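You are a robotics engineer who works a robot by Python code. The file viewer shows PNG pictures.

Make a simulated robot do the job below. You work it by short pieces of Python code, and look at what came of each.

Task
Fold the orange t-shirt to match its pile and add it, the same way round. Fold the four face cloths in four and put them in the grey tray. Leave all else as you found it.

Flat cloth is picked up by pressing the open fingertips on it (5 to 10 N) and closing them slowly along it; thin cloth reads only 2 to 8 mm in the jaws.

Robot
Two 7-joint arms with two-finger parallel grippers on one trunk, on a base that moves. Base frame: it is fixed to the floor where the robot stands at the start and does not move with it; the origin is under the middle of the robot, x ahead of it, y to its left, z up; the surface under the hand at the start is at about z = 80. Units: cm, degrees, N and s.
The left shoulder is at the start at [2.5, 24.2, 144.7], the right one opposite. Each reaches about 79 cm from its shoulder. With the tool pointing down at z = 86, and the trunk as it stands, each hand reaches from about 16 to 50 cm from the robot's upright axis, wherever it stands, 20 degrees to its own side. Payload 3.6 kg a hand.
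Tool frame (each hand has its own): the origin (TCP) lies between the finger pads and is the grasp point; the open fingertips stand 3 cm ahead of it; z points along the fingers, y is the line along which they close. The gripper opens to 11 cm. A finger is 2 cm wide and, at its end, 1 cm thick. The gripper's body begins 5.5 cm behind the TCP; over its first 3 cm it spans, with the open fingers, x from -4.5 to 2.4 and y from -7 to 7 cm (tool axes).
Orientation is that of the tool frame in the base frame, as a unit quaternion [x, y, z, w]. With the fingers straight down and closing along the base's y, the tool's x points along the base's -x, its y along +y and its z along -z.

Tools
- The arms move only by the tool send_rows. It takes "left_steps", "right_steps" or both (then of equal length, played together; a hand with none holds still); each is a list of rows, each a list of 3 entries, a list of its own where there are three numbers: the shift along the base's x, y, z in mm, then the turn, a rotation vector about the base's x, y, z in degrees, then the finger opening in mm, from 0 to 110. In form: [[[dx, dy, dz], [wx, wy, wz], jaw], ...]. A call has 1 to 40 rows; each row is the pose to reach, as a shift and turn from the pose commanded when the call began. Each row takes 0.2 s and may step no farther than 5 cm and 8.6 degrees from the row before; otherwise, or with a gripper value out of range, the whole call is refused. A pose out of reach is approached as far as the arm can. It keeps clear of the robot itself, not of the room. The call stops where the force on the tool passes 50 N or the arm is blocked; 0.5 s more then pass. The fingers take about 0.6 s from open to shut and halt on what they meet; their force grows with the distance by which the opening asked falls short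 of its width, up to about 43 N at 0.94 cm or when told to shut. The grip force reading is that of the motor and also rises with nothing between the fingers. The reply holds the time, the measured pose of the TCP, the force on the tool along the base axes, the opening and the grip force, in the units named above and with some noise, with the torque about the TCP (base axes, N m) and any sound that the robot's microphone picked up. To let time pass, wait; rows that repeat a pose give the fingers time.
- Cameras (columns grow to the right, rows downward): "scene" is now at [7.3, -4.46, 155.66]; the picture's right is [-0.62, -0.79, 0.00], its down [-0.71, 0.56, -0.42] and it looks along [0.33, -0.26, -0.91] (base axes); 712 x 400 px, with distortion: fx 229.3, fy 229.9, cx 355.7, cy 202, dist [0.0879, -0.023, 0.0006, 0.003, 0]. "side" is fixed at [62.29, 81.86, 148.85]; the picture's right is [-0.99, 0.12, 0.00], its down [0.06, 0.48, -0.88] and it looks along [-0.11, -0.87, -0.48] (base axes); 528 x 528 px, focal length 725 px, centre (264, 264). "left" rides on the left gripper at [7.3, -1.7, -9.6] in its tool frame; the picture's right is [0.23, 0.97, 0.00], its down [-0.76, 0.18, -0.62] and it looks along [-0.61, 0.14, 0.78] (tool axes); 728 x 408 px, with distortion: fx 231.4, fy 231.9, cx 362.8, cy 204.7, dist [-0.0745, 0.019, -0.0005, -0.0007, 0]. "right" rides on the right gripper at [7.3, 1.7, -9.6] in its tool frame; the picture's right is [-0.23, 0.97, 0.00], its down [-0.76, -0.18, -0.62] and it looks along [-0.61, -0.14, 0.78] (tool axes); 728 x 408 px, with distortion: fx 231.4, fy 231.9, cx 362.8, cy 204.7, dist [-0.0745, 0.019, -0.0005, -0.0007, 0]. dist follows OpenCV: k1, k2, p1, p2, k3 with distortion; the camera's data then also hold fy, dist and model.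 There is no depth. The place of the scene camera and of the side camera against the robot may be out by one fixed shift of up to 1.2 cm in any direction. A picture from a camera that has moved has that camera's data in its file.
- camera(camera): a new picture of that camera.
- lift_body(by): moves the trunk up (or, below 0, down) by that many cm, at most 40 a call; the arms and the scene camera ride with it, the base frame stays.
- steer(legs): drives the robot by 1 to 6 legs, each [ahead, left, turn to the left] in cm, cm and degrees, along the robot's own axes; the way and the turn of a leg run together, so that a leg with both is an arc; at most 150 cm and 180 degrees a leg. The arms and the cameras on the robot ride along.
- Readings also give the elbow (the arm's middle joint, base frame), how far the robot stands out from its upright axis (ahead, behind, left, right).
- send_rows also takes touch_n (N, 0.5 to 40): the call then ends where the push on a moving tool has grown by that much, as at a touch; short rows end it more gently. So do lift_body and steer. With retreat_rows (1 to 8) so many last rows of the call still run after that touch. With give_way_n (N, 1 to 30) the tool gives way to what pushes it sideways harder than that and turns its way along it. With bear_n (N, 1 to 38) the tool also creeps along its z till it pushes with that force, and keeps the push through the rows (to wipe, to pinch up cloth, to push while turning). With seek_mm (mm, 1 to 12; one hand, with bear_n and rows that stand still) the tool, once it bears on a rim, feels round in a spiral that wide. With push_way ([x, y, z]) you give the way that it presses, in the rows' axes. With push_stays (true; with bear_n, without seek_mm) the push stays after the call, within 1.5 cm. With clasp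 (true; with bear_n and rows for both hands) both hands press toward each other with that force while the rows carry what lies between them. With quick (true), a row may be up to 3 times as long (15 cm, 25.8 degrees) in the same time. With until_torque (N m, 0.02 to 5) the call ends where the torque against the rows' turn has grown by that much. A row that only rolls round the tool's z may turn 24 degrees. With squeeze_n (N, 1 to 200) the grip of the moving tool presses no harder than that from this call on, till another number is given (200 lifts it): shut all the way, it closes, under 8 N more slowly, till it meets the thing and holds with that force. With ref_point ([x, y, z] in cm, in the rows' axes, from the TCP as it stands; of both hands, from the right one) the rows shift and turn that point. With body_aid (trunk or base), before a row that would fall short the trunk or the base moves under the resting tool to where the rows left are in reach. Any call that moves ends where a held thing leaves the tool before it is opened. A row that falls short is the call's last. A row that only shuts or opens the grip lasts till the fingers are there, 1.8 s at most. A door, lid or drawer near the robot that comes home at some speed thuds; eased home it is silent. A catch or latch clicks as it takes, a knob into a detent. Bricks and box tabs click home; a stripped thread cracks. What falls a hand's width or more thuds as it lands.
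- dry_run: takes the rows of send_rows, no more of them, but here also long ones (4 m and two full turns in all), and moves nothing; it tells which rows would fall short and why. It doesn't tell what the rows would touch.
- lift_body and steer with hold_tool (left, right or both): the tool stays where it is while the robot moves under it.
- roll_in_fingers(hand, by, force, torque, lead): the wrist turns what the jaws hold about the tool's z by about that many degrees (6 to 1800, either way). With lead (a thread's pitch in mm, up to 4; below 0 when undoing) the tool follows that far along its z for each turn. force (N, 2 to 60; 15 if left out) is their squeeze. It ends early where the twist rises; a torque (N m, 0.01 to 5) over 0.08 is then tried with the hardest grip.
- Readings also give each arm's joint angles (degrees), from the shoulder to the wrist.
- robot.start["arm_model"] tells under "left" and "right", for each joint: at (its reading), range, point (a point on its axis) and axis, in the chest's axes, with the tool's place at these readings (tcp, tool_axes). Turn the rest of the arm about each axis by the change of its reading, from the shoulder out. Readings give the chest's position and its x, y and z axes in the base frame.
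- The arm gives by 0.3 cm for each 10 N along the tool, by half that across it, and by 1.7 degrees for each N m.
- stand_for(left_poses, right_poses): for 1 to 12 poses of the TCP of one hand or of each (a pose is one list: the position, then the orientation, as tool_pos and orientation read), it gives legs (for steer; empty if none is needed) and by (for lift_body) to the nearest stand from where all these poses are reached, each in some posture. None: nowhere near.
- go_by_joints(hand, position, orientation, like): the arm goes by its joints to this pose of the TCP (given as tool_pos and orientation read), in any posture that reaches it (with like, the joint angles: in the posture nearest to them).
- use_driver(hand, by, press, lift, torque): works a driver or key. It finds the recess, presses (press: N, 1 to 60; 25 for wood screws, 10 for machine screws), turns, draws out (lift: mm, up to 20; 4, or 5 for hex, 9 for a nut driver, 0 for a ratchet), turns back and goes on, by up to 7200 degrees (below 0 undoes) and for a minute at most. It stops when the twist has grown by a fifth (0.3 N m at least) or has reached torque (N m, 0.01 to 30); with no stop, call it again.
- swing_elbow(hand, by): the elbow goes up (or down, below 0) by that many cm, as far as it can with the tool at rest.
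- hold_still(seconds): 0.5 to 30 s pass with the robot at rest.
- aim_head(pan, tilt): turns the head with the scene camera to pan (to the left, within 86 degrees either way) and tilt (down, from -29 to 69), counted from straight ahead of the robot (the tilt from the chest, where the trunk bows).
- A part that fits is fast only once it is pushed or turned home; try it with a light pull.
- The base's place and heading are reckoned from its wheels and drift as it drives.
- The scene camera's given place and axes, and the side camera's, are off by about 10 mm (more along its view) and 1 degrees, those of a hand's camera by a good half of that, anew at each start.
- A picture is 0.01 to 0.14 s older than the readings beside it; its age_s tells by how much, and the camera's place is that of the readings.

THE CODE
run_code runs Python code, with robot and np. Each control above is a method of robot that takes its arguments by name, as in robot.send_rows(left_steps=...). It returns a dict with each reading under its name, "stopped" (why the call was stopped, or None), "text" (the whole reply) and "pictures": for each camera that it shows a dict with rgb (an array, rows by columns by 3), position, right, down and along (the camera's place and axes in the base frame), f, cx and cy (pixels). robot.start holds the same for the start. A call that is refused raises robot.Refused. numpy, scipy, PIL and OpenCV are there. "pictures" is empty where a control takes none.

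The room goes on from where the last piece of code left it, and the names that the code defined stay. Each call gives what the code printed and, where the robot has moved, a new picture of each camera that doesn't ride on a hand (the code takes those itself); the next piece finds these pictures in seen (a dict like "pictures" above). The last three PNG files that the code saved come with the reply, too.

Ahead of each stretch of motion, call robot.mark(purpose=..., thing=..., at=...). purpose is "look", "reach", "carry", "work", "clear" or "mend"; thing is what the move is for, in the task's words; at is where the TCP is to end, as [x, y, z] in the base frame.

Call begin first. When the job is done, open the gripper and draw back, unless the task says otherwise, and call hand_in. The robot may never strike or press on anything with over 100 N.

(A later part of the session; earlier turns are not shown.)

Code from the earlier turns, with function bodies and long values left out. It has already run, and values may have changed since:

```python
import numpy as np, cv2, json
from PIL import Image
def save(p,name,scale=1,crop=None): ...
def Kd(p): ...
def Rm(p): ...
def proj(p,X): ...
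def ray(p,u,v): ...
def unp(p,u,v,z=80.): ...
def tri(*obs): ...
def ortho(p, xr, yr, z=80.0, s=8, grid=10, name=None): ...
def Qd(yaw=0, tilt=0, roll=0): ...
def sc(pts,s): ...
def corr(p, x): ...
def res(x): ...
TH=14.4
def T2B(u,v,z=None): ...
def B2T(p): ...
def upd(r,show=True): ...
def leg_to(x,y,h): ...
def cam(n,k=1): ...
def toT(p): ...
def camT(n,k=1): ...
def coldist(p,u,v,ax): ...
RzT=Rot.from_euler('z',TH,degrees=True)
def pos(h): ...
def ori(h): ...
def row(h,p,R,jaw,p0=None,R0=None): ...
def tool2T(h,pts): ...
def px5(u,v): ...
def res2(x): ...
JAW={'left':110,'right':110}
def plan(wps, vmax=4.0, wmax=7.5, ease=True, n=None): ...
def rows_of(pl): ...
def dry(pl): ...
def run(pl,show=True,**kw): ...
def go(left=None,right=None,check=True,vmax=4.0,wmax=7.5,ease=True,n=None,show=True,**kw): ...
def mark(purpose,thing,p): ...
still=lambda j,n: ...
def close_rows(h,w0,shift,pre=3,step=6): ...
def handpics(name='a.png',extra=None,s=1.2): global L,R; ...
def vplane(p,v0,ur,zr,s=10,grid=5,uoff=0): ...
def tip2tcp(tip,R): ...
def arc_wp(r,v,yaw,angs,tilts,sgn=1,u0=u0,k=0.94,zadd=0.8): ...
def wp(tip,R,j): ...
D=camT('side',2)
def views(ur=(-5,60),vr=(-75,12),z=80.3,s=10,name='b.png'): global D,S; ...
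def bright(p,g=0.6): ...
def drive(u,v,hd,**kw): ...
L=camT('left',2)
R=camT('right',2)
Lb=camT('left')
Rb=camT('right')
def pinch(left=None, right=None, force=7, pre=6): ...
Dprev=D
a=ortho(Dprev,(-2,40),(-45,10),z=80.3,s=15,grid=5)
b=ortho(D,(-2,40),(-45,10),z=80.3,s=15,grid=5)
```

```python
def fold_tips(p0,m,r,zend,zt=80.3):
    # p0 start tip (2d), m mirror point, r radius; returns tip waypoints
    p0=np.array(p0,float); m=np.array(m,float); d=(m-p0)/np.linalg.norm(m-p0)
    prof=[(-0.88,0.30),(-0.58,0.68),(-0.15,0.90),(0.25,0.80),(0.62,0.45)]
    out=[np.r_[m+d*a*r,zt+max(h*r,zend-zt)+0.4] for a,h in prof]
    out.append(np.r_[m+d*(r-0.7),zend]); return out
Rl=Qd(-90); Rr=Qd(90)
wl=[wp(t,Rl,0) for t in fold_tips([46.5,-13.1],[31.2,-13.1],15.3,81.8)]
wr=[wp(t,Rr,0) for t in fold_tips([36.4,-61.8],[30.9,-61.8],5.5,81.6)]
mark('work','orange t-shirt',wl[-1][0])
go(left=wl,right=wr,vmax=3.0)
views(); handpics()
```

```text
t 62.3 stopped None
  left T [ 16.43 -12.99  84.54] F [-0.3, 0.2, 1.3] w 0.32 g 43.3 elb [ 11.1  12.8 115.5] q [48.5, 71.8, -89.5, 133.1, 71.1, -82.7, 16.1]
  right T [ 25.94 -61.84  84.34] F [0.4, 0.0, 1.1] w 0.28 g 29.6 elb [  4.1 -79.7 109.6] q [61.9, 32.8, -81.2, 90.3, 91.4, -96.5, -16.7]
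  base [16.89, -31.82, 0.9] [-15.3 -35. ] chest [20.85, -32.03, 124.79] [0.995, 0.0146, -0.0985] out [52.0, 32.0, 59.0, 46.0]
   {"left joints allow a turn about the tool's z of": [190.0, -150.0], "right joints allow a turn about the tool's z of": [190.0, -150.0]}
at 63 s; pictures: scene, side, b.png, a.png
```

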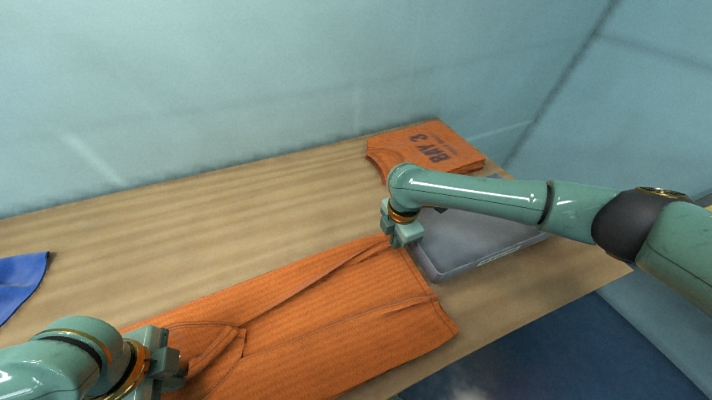

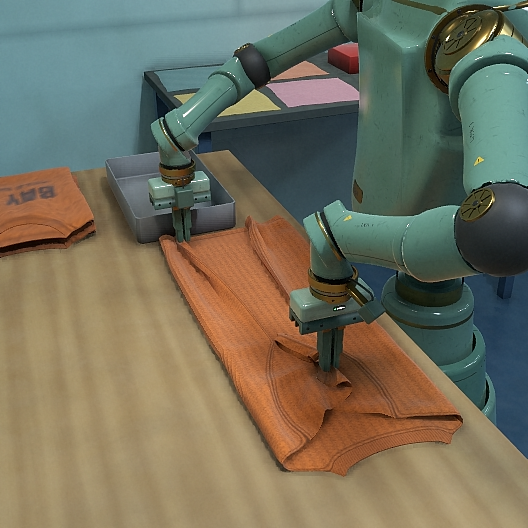

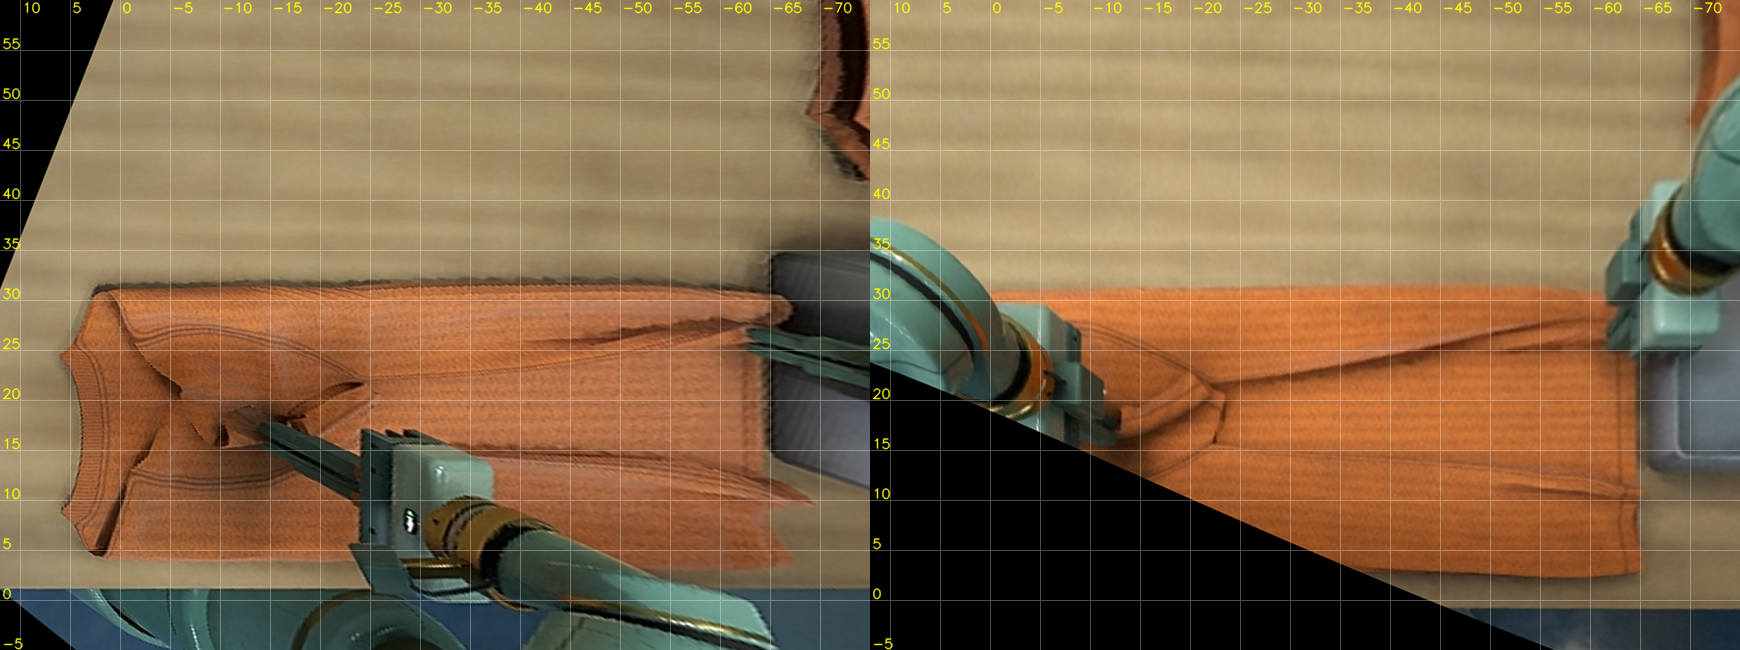

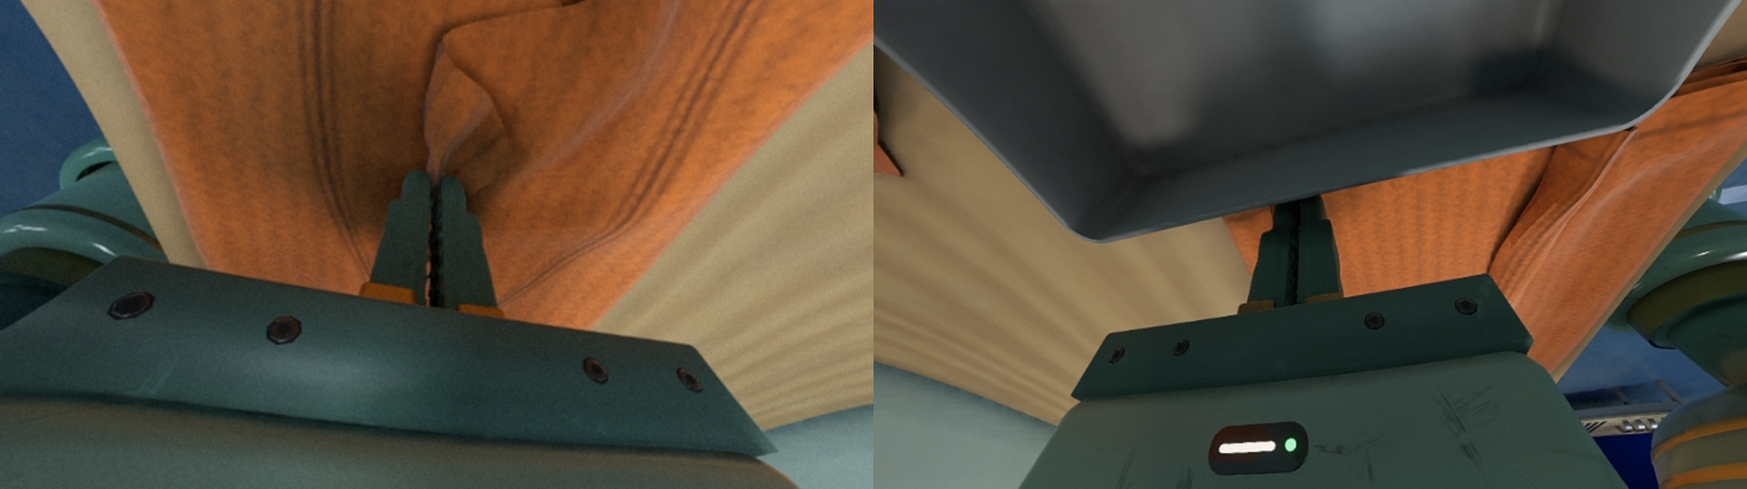

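```python
mark('clear','orange t-shirt',[9,-13,87])
pl={'left':[wp(p,Rl,j) for p,j in(([16.5,-13,81.7],30),([16.8,-13,81.6],62),([16.6,-13,81.45],62),([15,-12.8,81.4],62),([13,-12.5,81.4],62),([11,-12.3,81.4],62),([9,-12.2,81.4],62),([7.2,-12.2,81.6],62),([6.5,-12.2,83.2],62),([6.5,-12.2,85.5],62))],
    'right':[wp(p,Rr,j) for p,j in(([25.8,-61.8,81.5],20),([25.5,-61.8,81.4],38),([25.2,-61.8,81.3],38),([24.2,-61.8,81.2],38),([23,-61.8,81.2],38),([21.8,-61.8,81.2],38),([20.5,-61.8,81.2],38),([19.2,-61.8,81.4],38),([18.2,-61.5,83],38),([17,-61,85.5],38))]}
print(dry(pl)); run(pl)
views(); handpics()
```

```text
left hand would fall short: row 8, 9, 10 (row 8: joint 4 at its end (1 is at the shoulder); short by 0.7 cm and 0.0 degrees; the last pose is in reach with the trunk moved by 5.0 cm; with body_aid the robot looks for a place from which the rows are in reach)
t 64.6 stopped None
  left T [  7.99 -12.25  84.37] F [-0.7, 0.3, 0.7] w 6.16 g 0.0 elb [  8.7  14.1 115.5] q [40.6, 75.1, -97.3, 143.8, 53.8, -83.4, 29.0]
  right T [ 19.18 -61.8   84.34] F [0.0, -0.5, -0.1] w 3.77 g 0.2 elb [  0.2 -82.8 109.6] q [58.6, 41.3, -83.7, 107.0, 87.2, -96.7, -7.4]
  base [16.89, -31.82, 0.9] [-15.3 -35. ] chest [20.86, -32.03, 124.76] [0.995, 0.0146, -0.0987] out [45.0, 32.0, 60.0, 49.0]
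   {'left hand out of reach, approached as far as the arm can': 'row 8 (row 8: joint 4 at its end (1 is at the shoulder); short by 0.7 cm and 0.0 degrees)', "left joints allow a turn about the tool's z of": [210.0, -140.0], "right joints allow a turn about the tool's z of": [180.0, -160.0]}
at 65 s; pictures: scene, side, b.png, a.png
```

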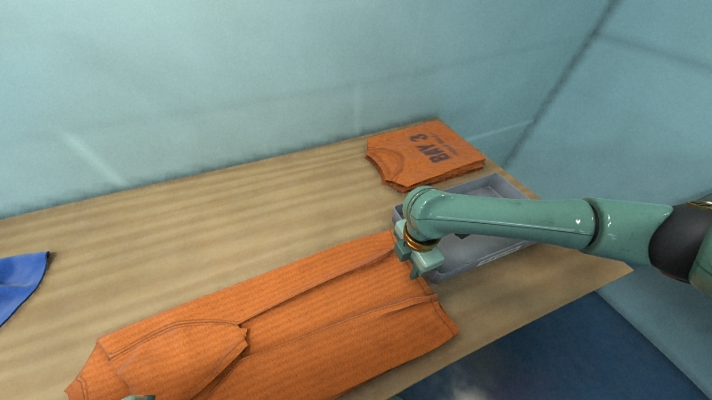

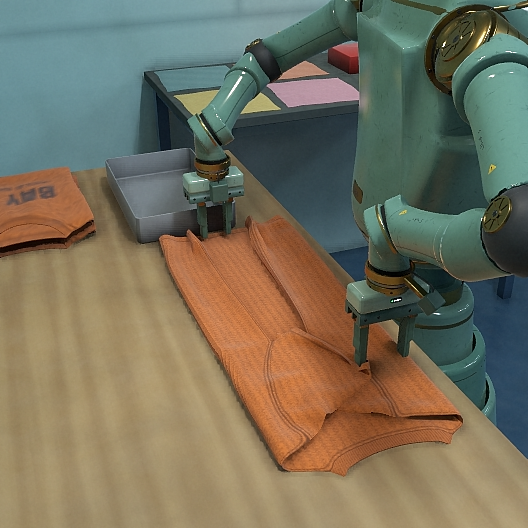

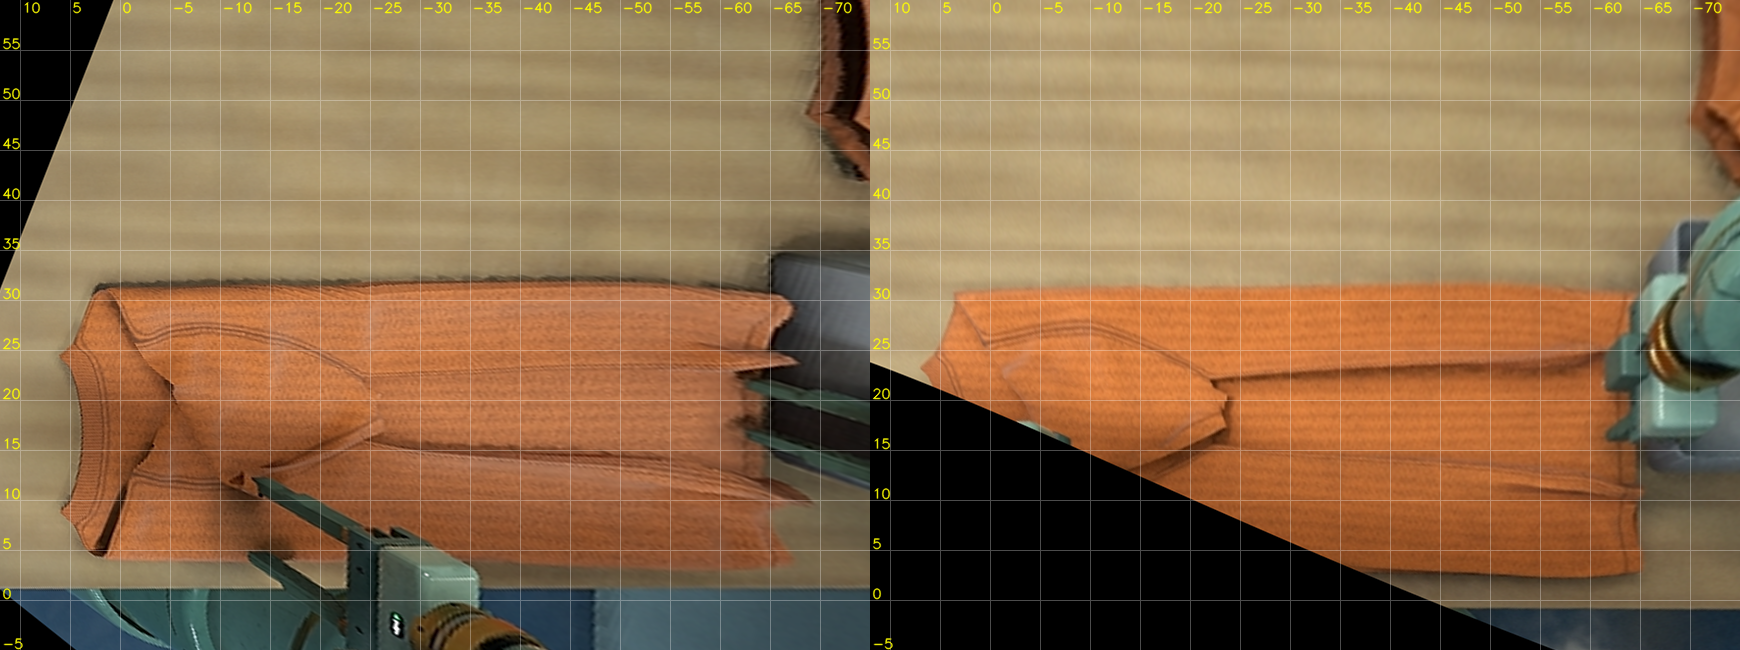

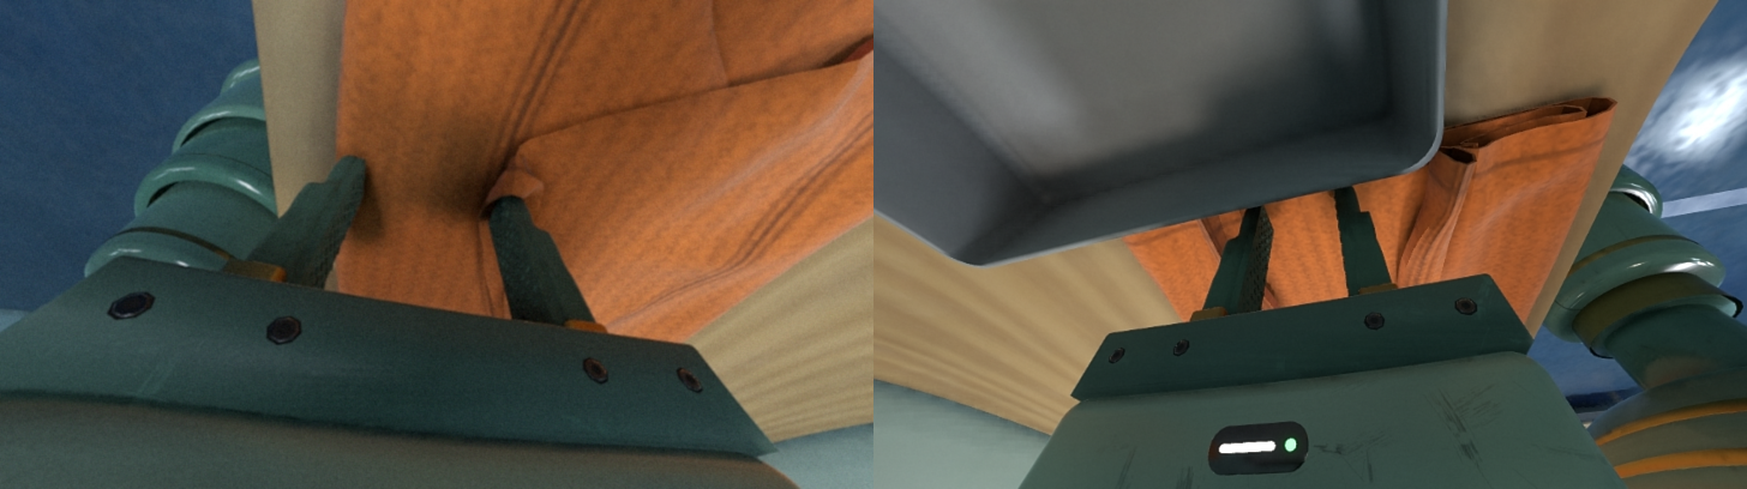

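```python
save(D,'a.png',8,(145,195,325,305))
save(D,'b.png',7,(250,310,480,480))
save(R,'c.png',4,(230,50,650,280))
```

```text
at 65 s; pictures: a.png, b.png, c.png
```

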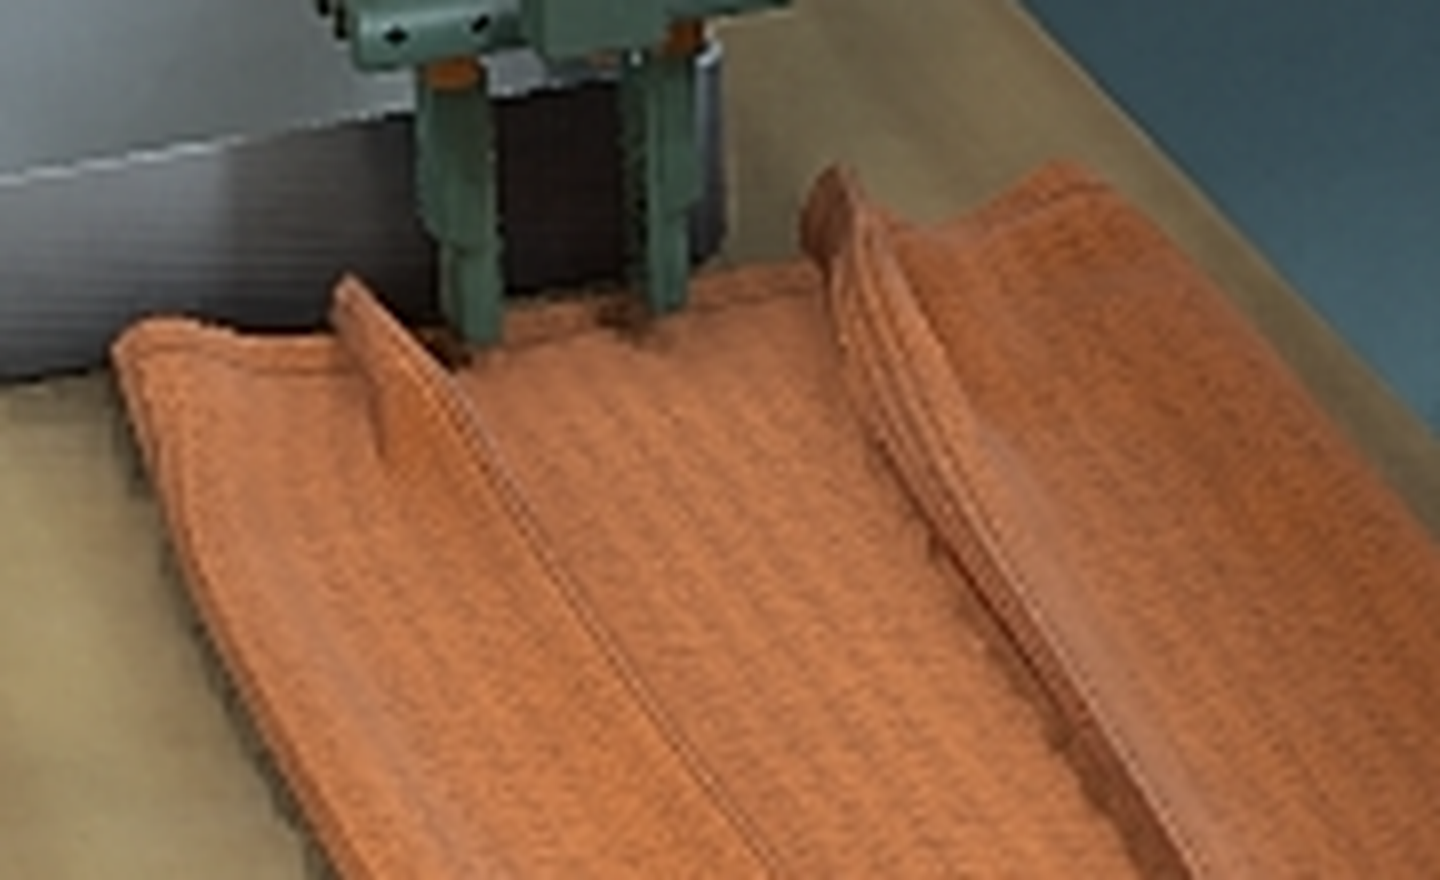

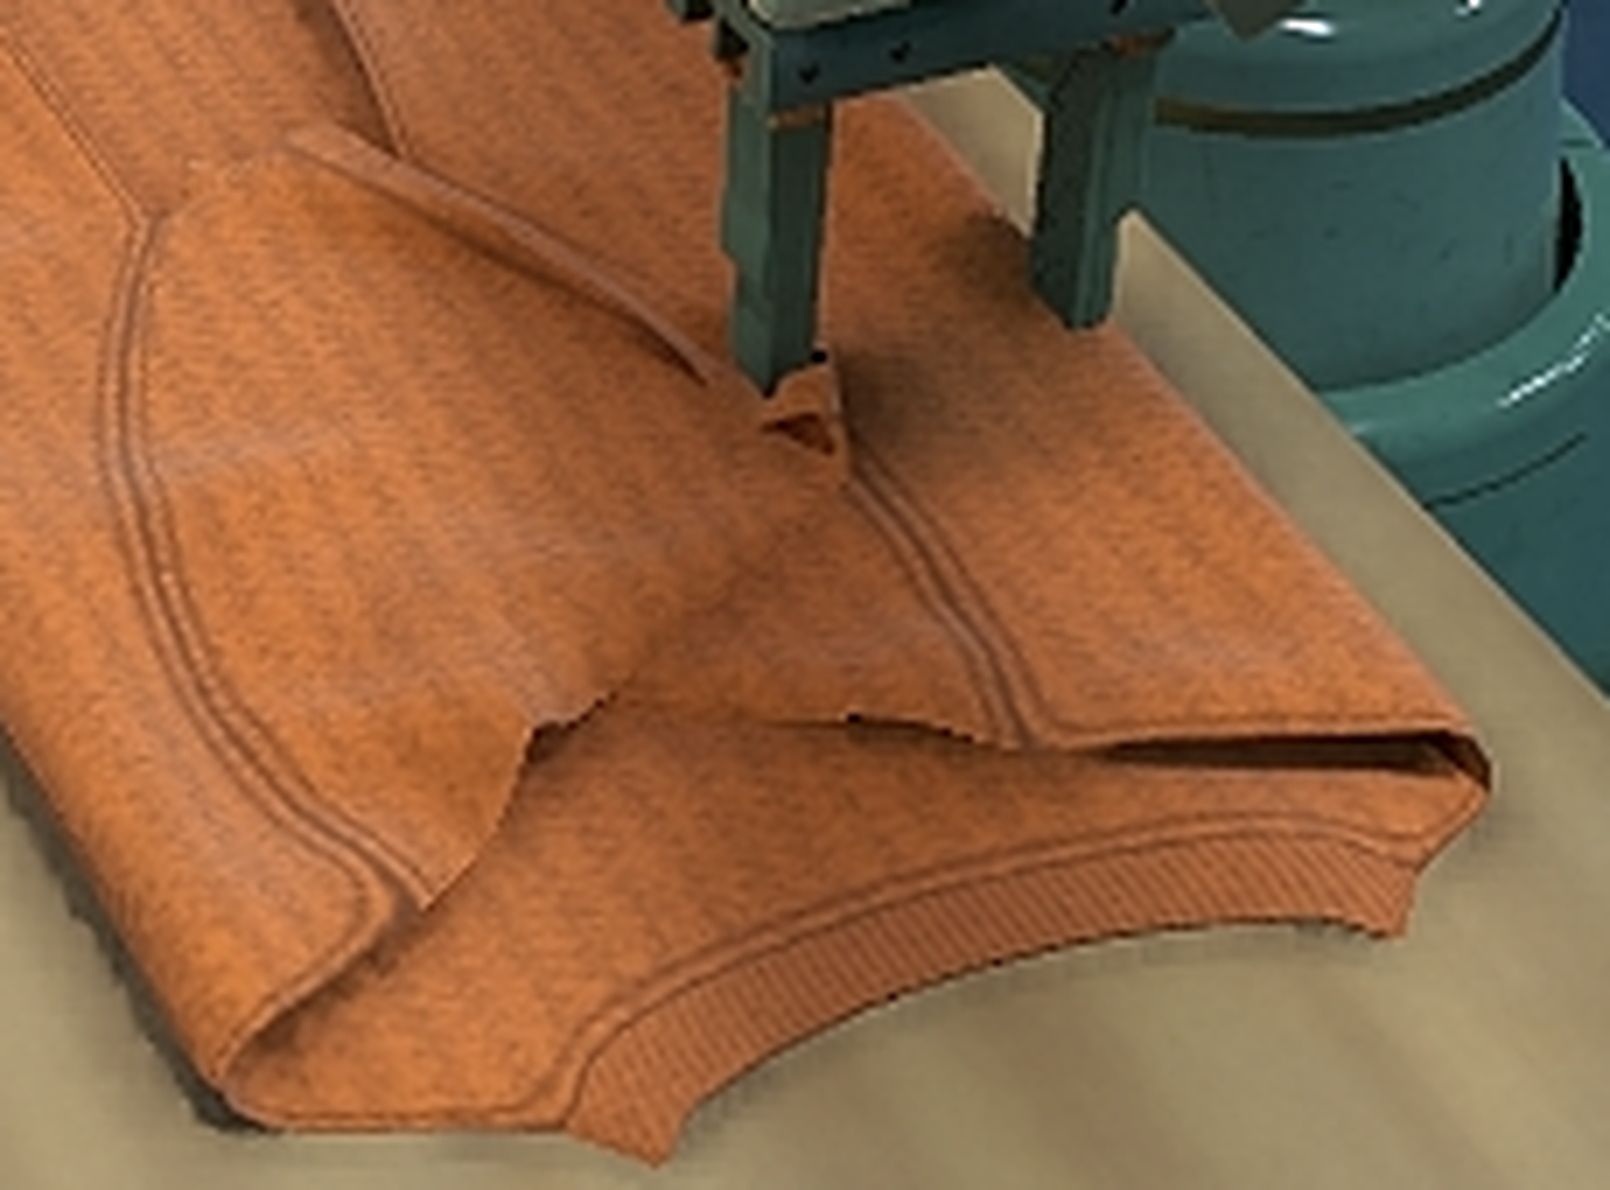

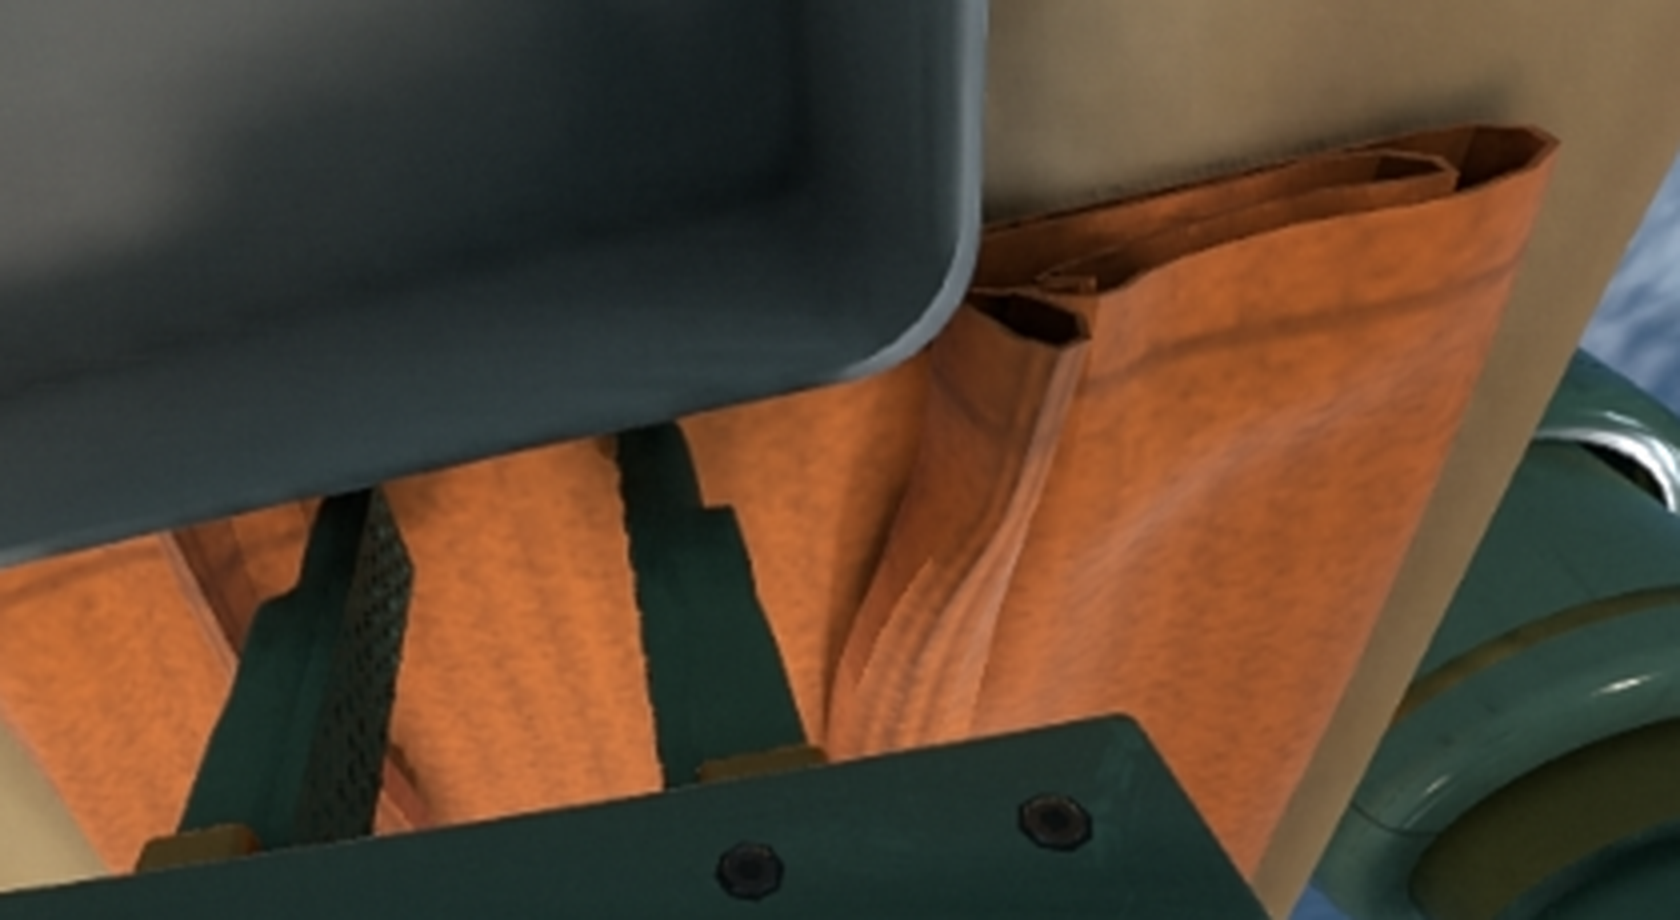

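```python
def fing(f,R,j,side):
    # TCP pose that puts the middle of one fingertip (side=+1/-1 along tool y) at f
    return (np.array(f,float)-R.apply([0,side*(j/20+0.5),3]),R,j)
wl=[fing([10.2,-12.2,81.45],Qd(0,-10,-90),62,1),fing([8.0,-12.2,81.5],Qd(0,-20,-90),62,1),fing([7.5,-12.2,84],Qd(0,-22,-90),55,1),fing([11,-11,86],Qd(0,-15,-75),45,1),([14,-10,90],Qd(-55),40),([16,-9,91],Qd(-40),40)]
wr=[wp([16.5,-61.3,85.5],Rr,20),wp([8.5,-61.3,85.5],Rr,12),wp([6.8,-61.3,82.2],Rr,12),wp([9,-61.3,81.3],Rr,12),wp([16.5,-61.3,81.1],Rr,12),wp([17.5,-59,86],Rr,12)]
mark('work','orange t-shirt',wr[-1][0])
go(left=wl,right=wr,vmax=2.6)
views(); save(D,'a.png',5,(145,195,425,425))
```

```text
t 68.6 stopped None
  left T [15.98 -8.94 91.06] F [-0.3, 0.2, 0.2] w 3.98 g 0.2 elb [  6.9  16.1 121.5] q [52.9, 86.5, -85.5, 142.4, 80.7, -82.9, 59.0]
  right T [ 17.51 -58.97  88.98] F [-0.1, -0.5, 0.1] w 1.17 g 0.1 elb [  1.8 -83.  111.6] q [64.3, 41.0, -85.7, 116.3, 93.9, -103.4, 4.3]
  base [16.89, -31.82, 0.9] [-15.3 -35. ] chest [20.85, -32.02, 124.76] [0.995, 0.0145, -0.0987] out [43.0, 32.0, 62.0, 49.0]
   {"left joints allow a turn about the tool's z of": [230.0, -110.0], "right joints allow a turn about the tool's z of": [160.0, -170.0]}
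at 69 s; pictures: scene, side, b.png, a.png
```

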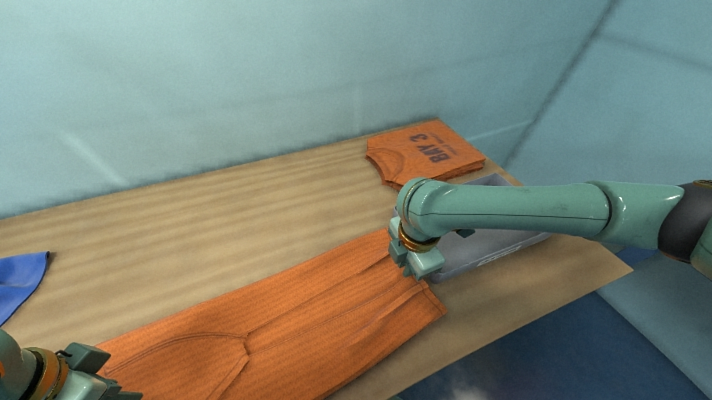

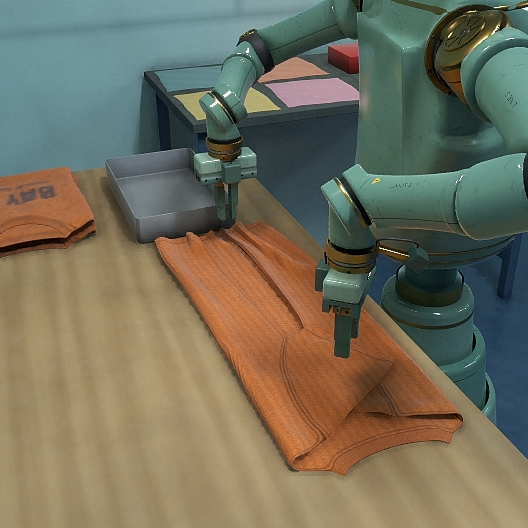

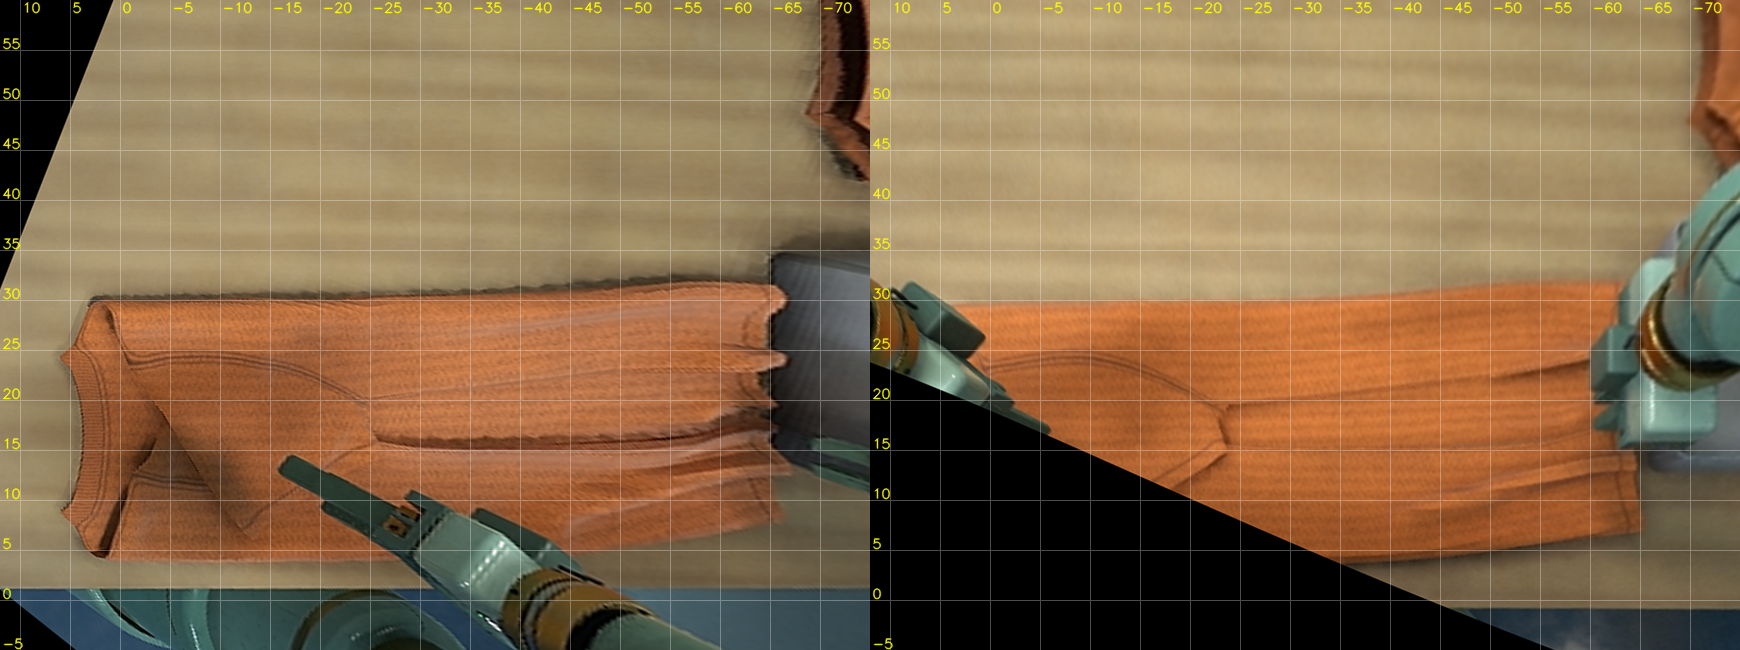

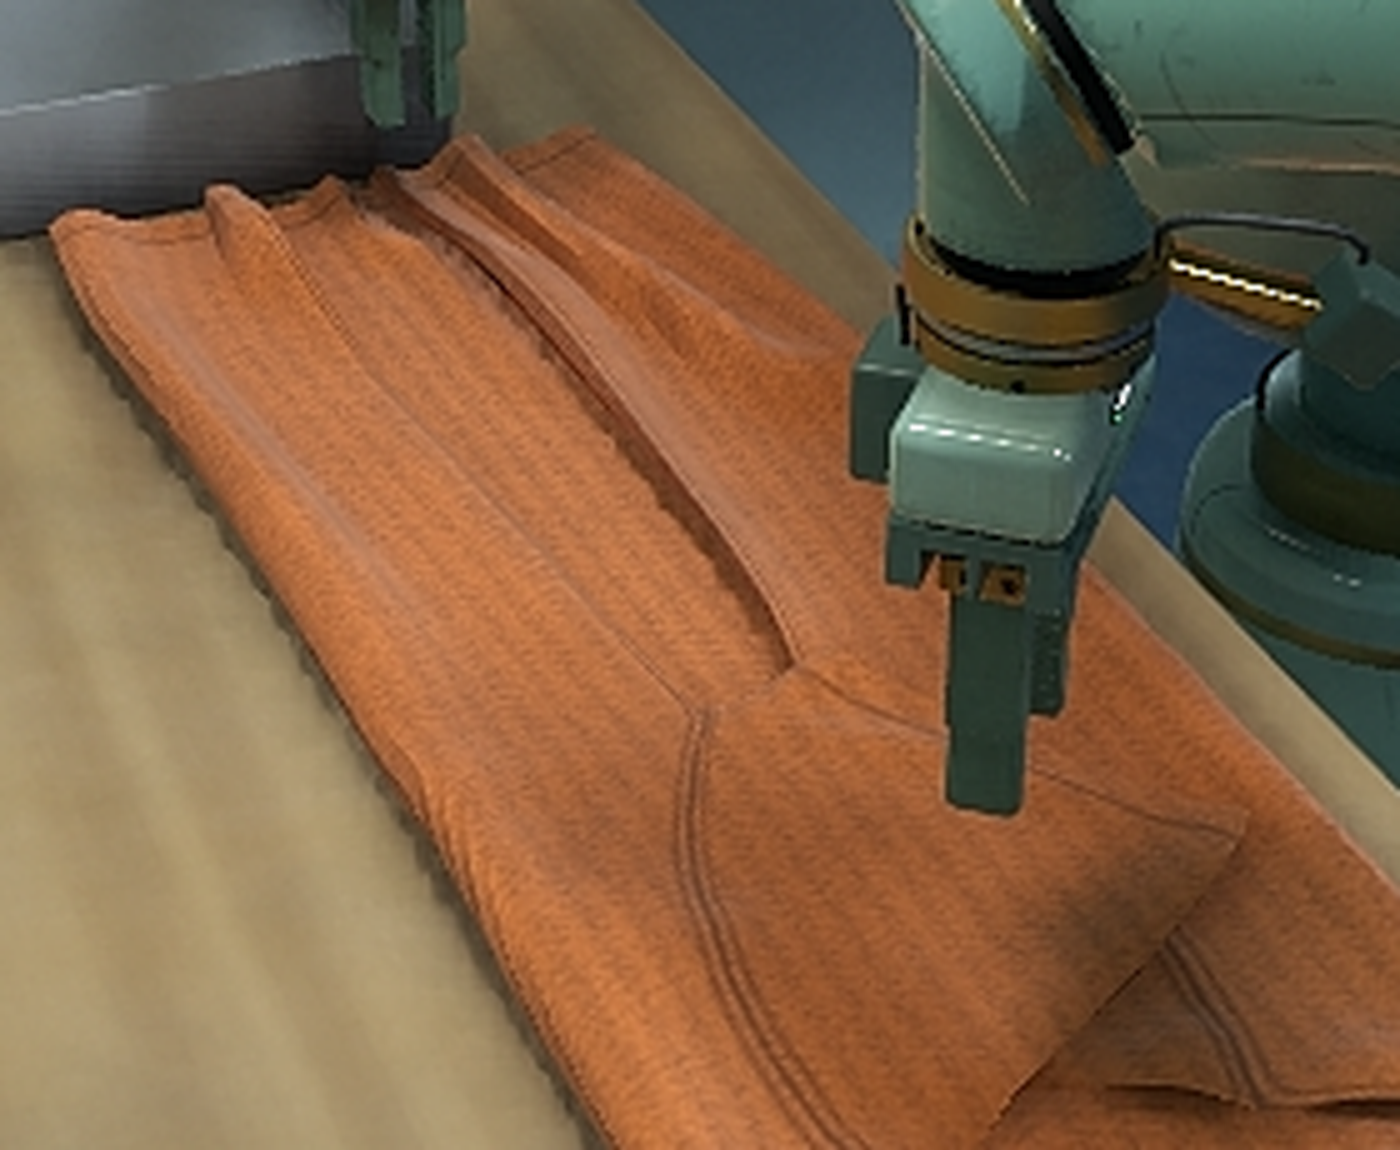

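```python
mark('mend','orange t-shirt',[4.6,-61,84])
go(right=[wp([9.5,-61,85],Rr,12),wp([8.4,-61,81.2],Rr,12)],show=False)
d=lambda du,dv=0,dz=0:[float(a) for a in RzT.apply([du*10,dv*10,dz*10])]
rows=[[d(0),[0,0,0],12]]*3+[[d(-x),[0,0,0],12] for x in(0.4,1.0,1.7,2.4,3.1,3.7,4.0)]
r=upd(robot.send_rows(right_steps=rows,bear_n=2.5))
views(); save(D,'a.png',5,(145,195,425,425)); R=camT('right'); save(R,'c.png',2)
```

```text
t 72.7 stopped None
  left T [15.99 -8.95 91.04] F [-0.4, -0.1, 0.3] w 3.98 g 0.1 elb [  6.9  16.1 121.5] q [52.9, 86.4, -85.5, 142.3, 80.7, -82.9, 58.9]
  right T [  4.41 -61.03  83.56] F [0.2, -0.4, 0.1] w 1.17 g 0.0 elb [ -7.3 -86.6 109.7] q [48.9, 54.8, -92.3, 132.7, 71.1, -95.9, 8.3]
  base [16.89, -31.82, 0.9] [-15.3 -35. ] chest [20.85, -32.03, 124.76] [0.995, 0.0146, -0.0986] out [31.0, 32.0, 62.0, 54.0]
   {"right joints allow a turn about the tool's z of": [170.0, -200.0]}
at 73 s; pictures: scene, side, b.png, a.png, c.png
```

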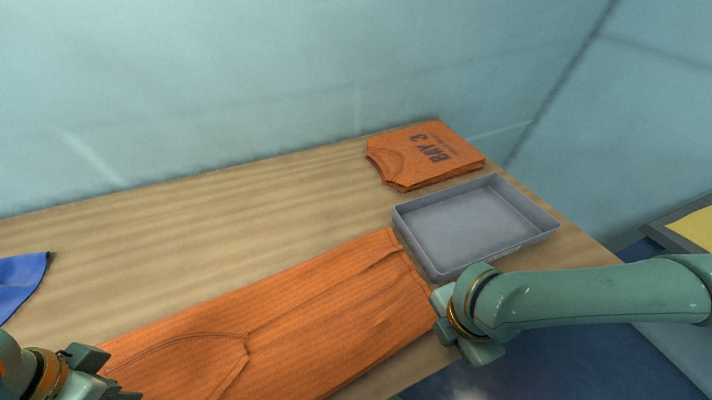

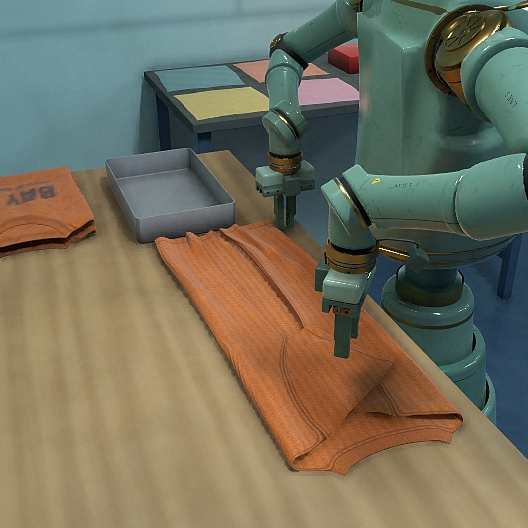

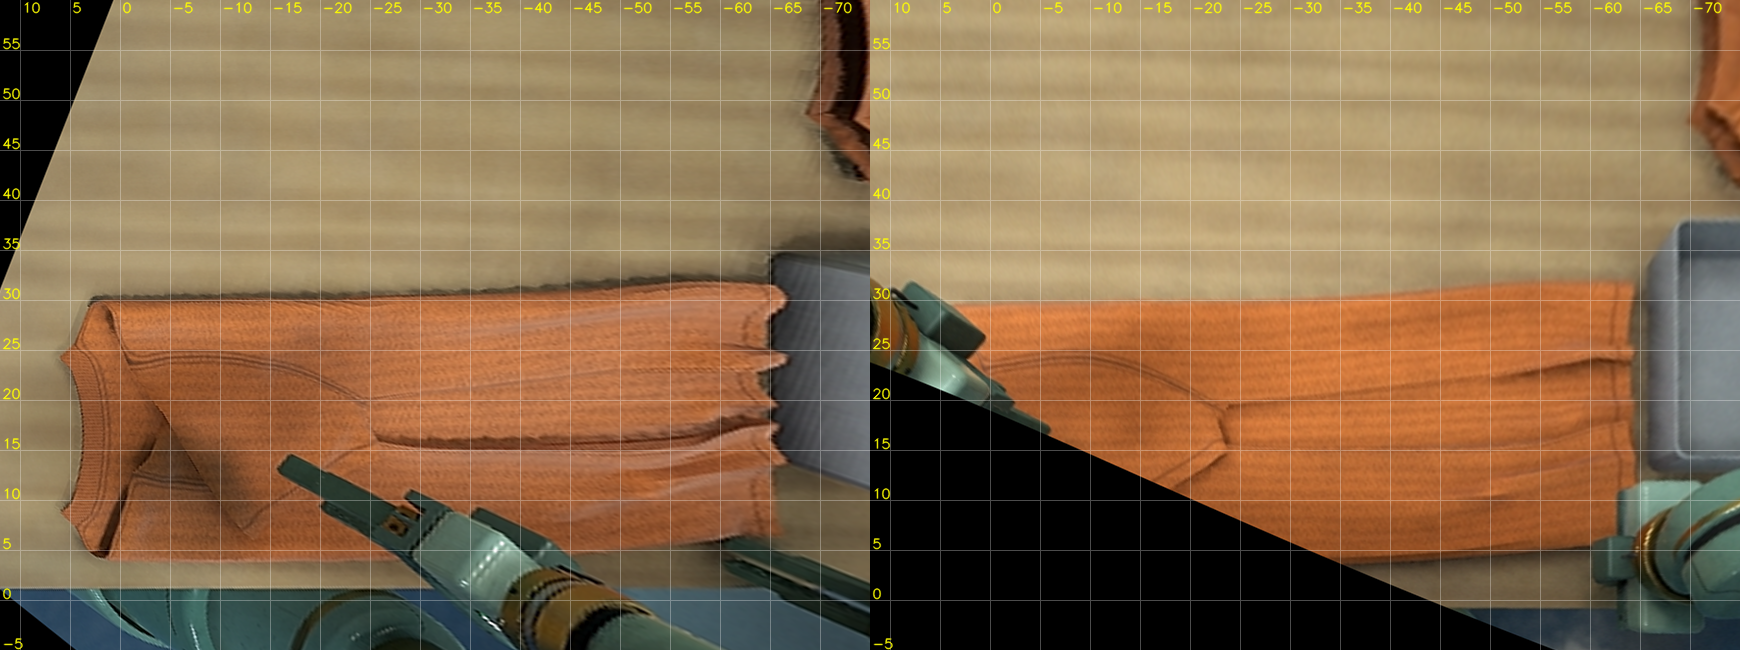

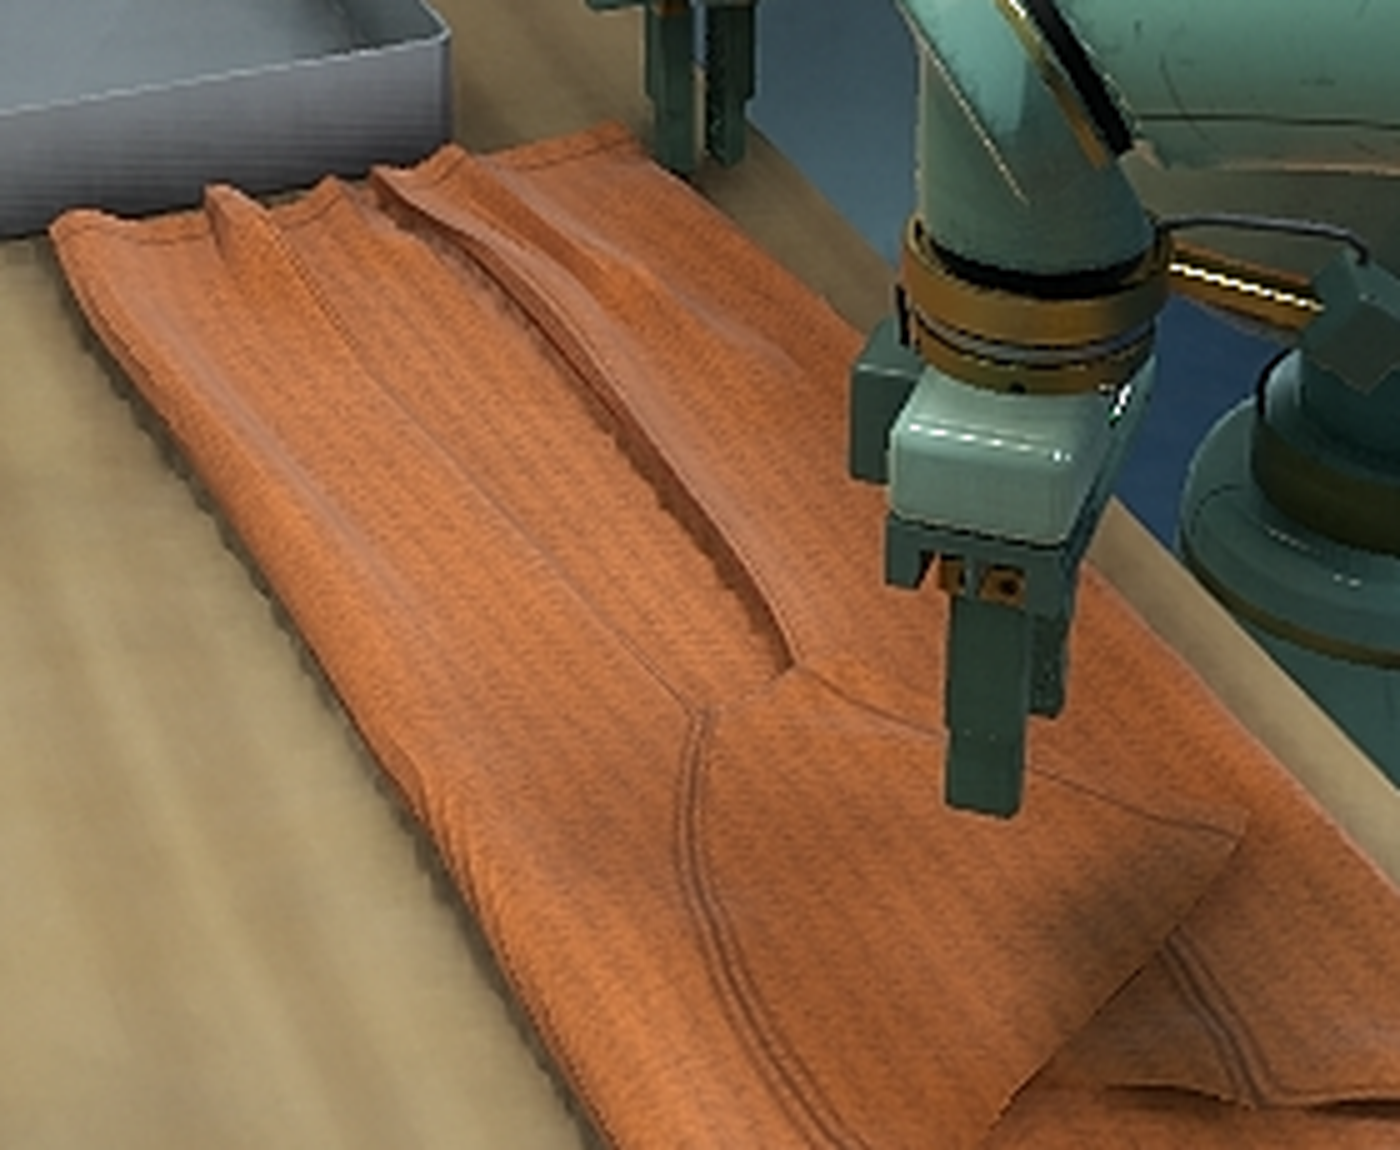

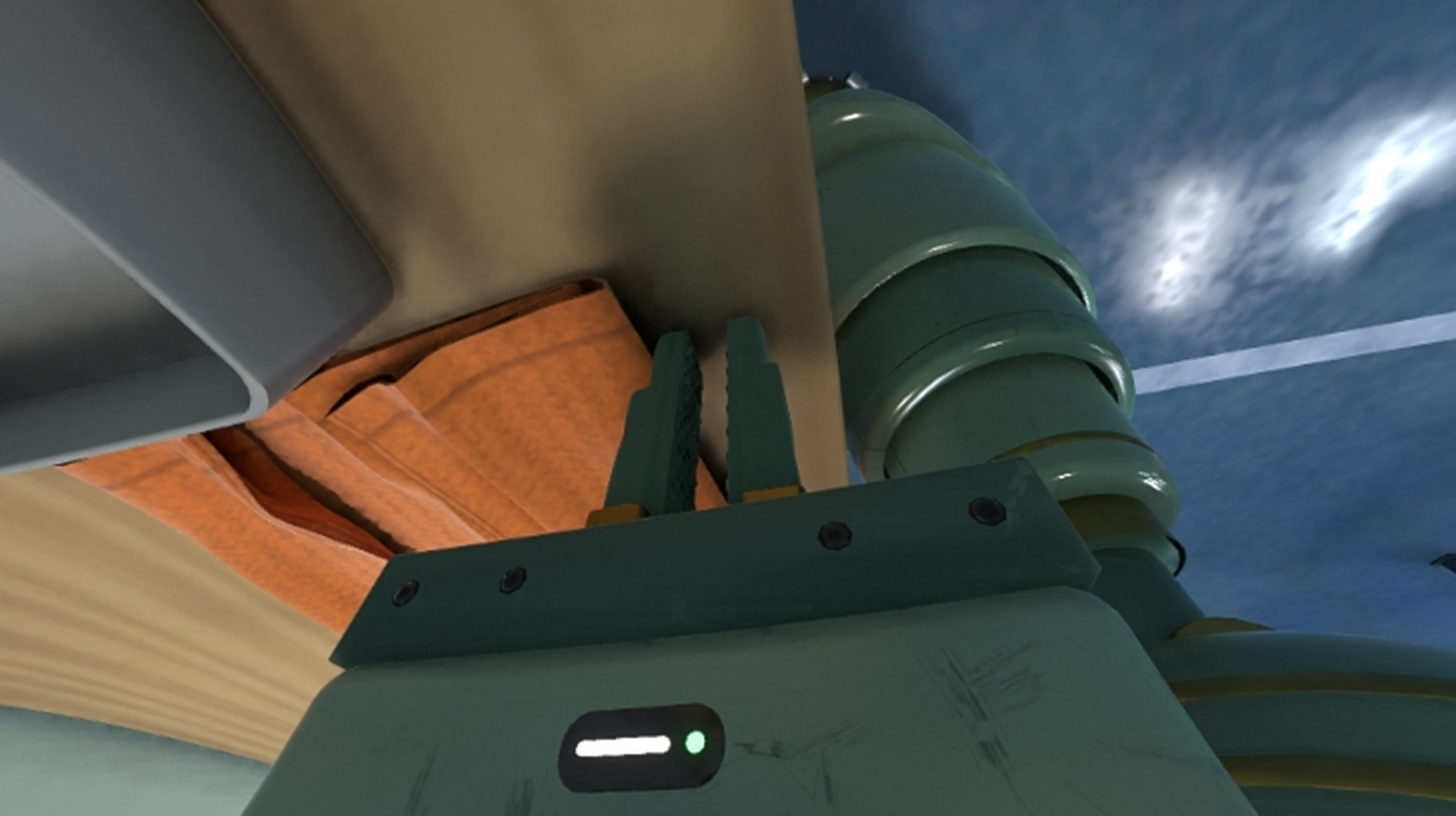

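```python
S=camT('scene',8); D=camT('side',4)
save(S,'a.png',10,(355,110,500,200))
a=ortho(S,(32,80),(-118,-62),z=82.7,s=14,grid=5); b=ortho(D,(32,80),(-118,-62),z=82.7,s=14,grid=5)
Image.fromarray(np.hstack([a,b])).save('b.png')
```

```text
at 73 s; pictures: a.png, b.png
```

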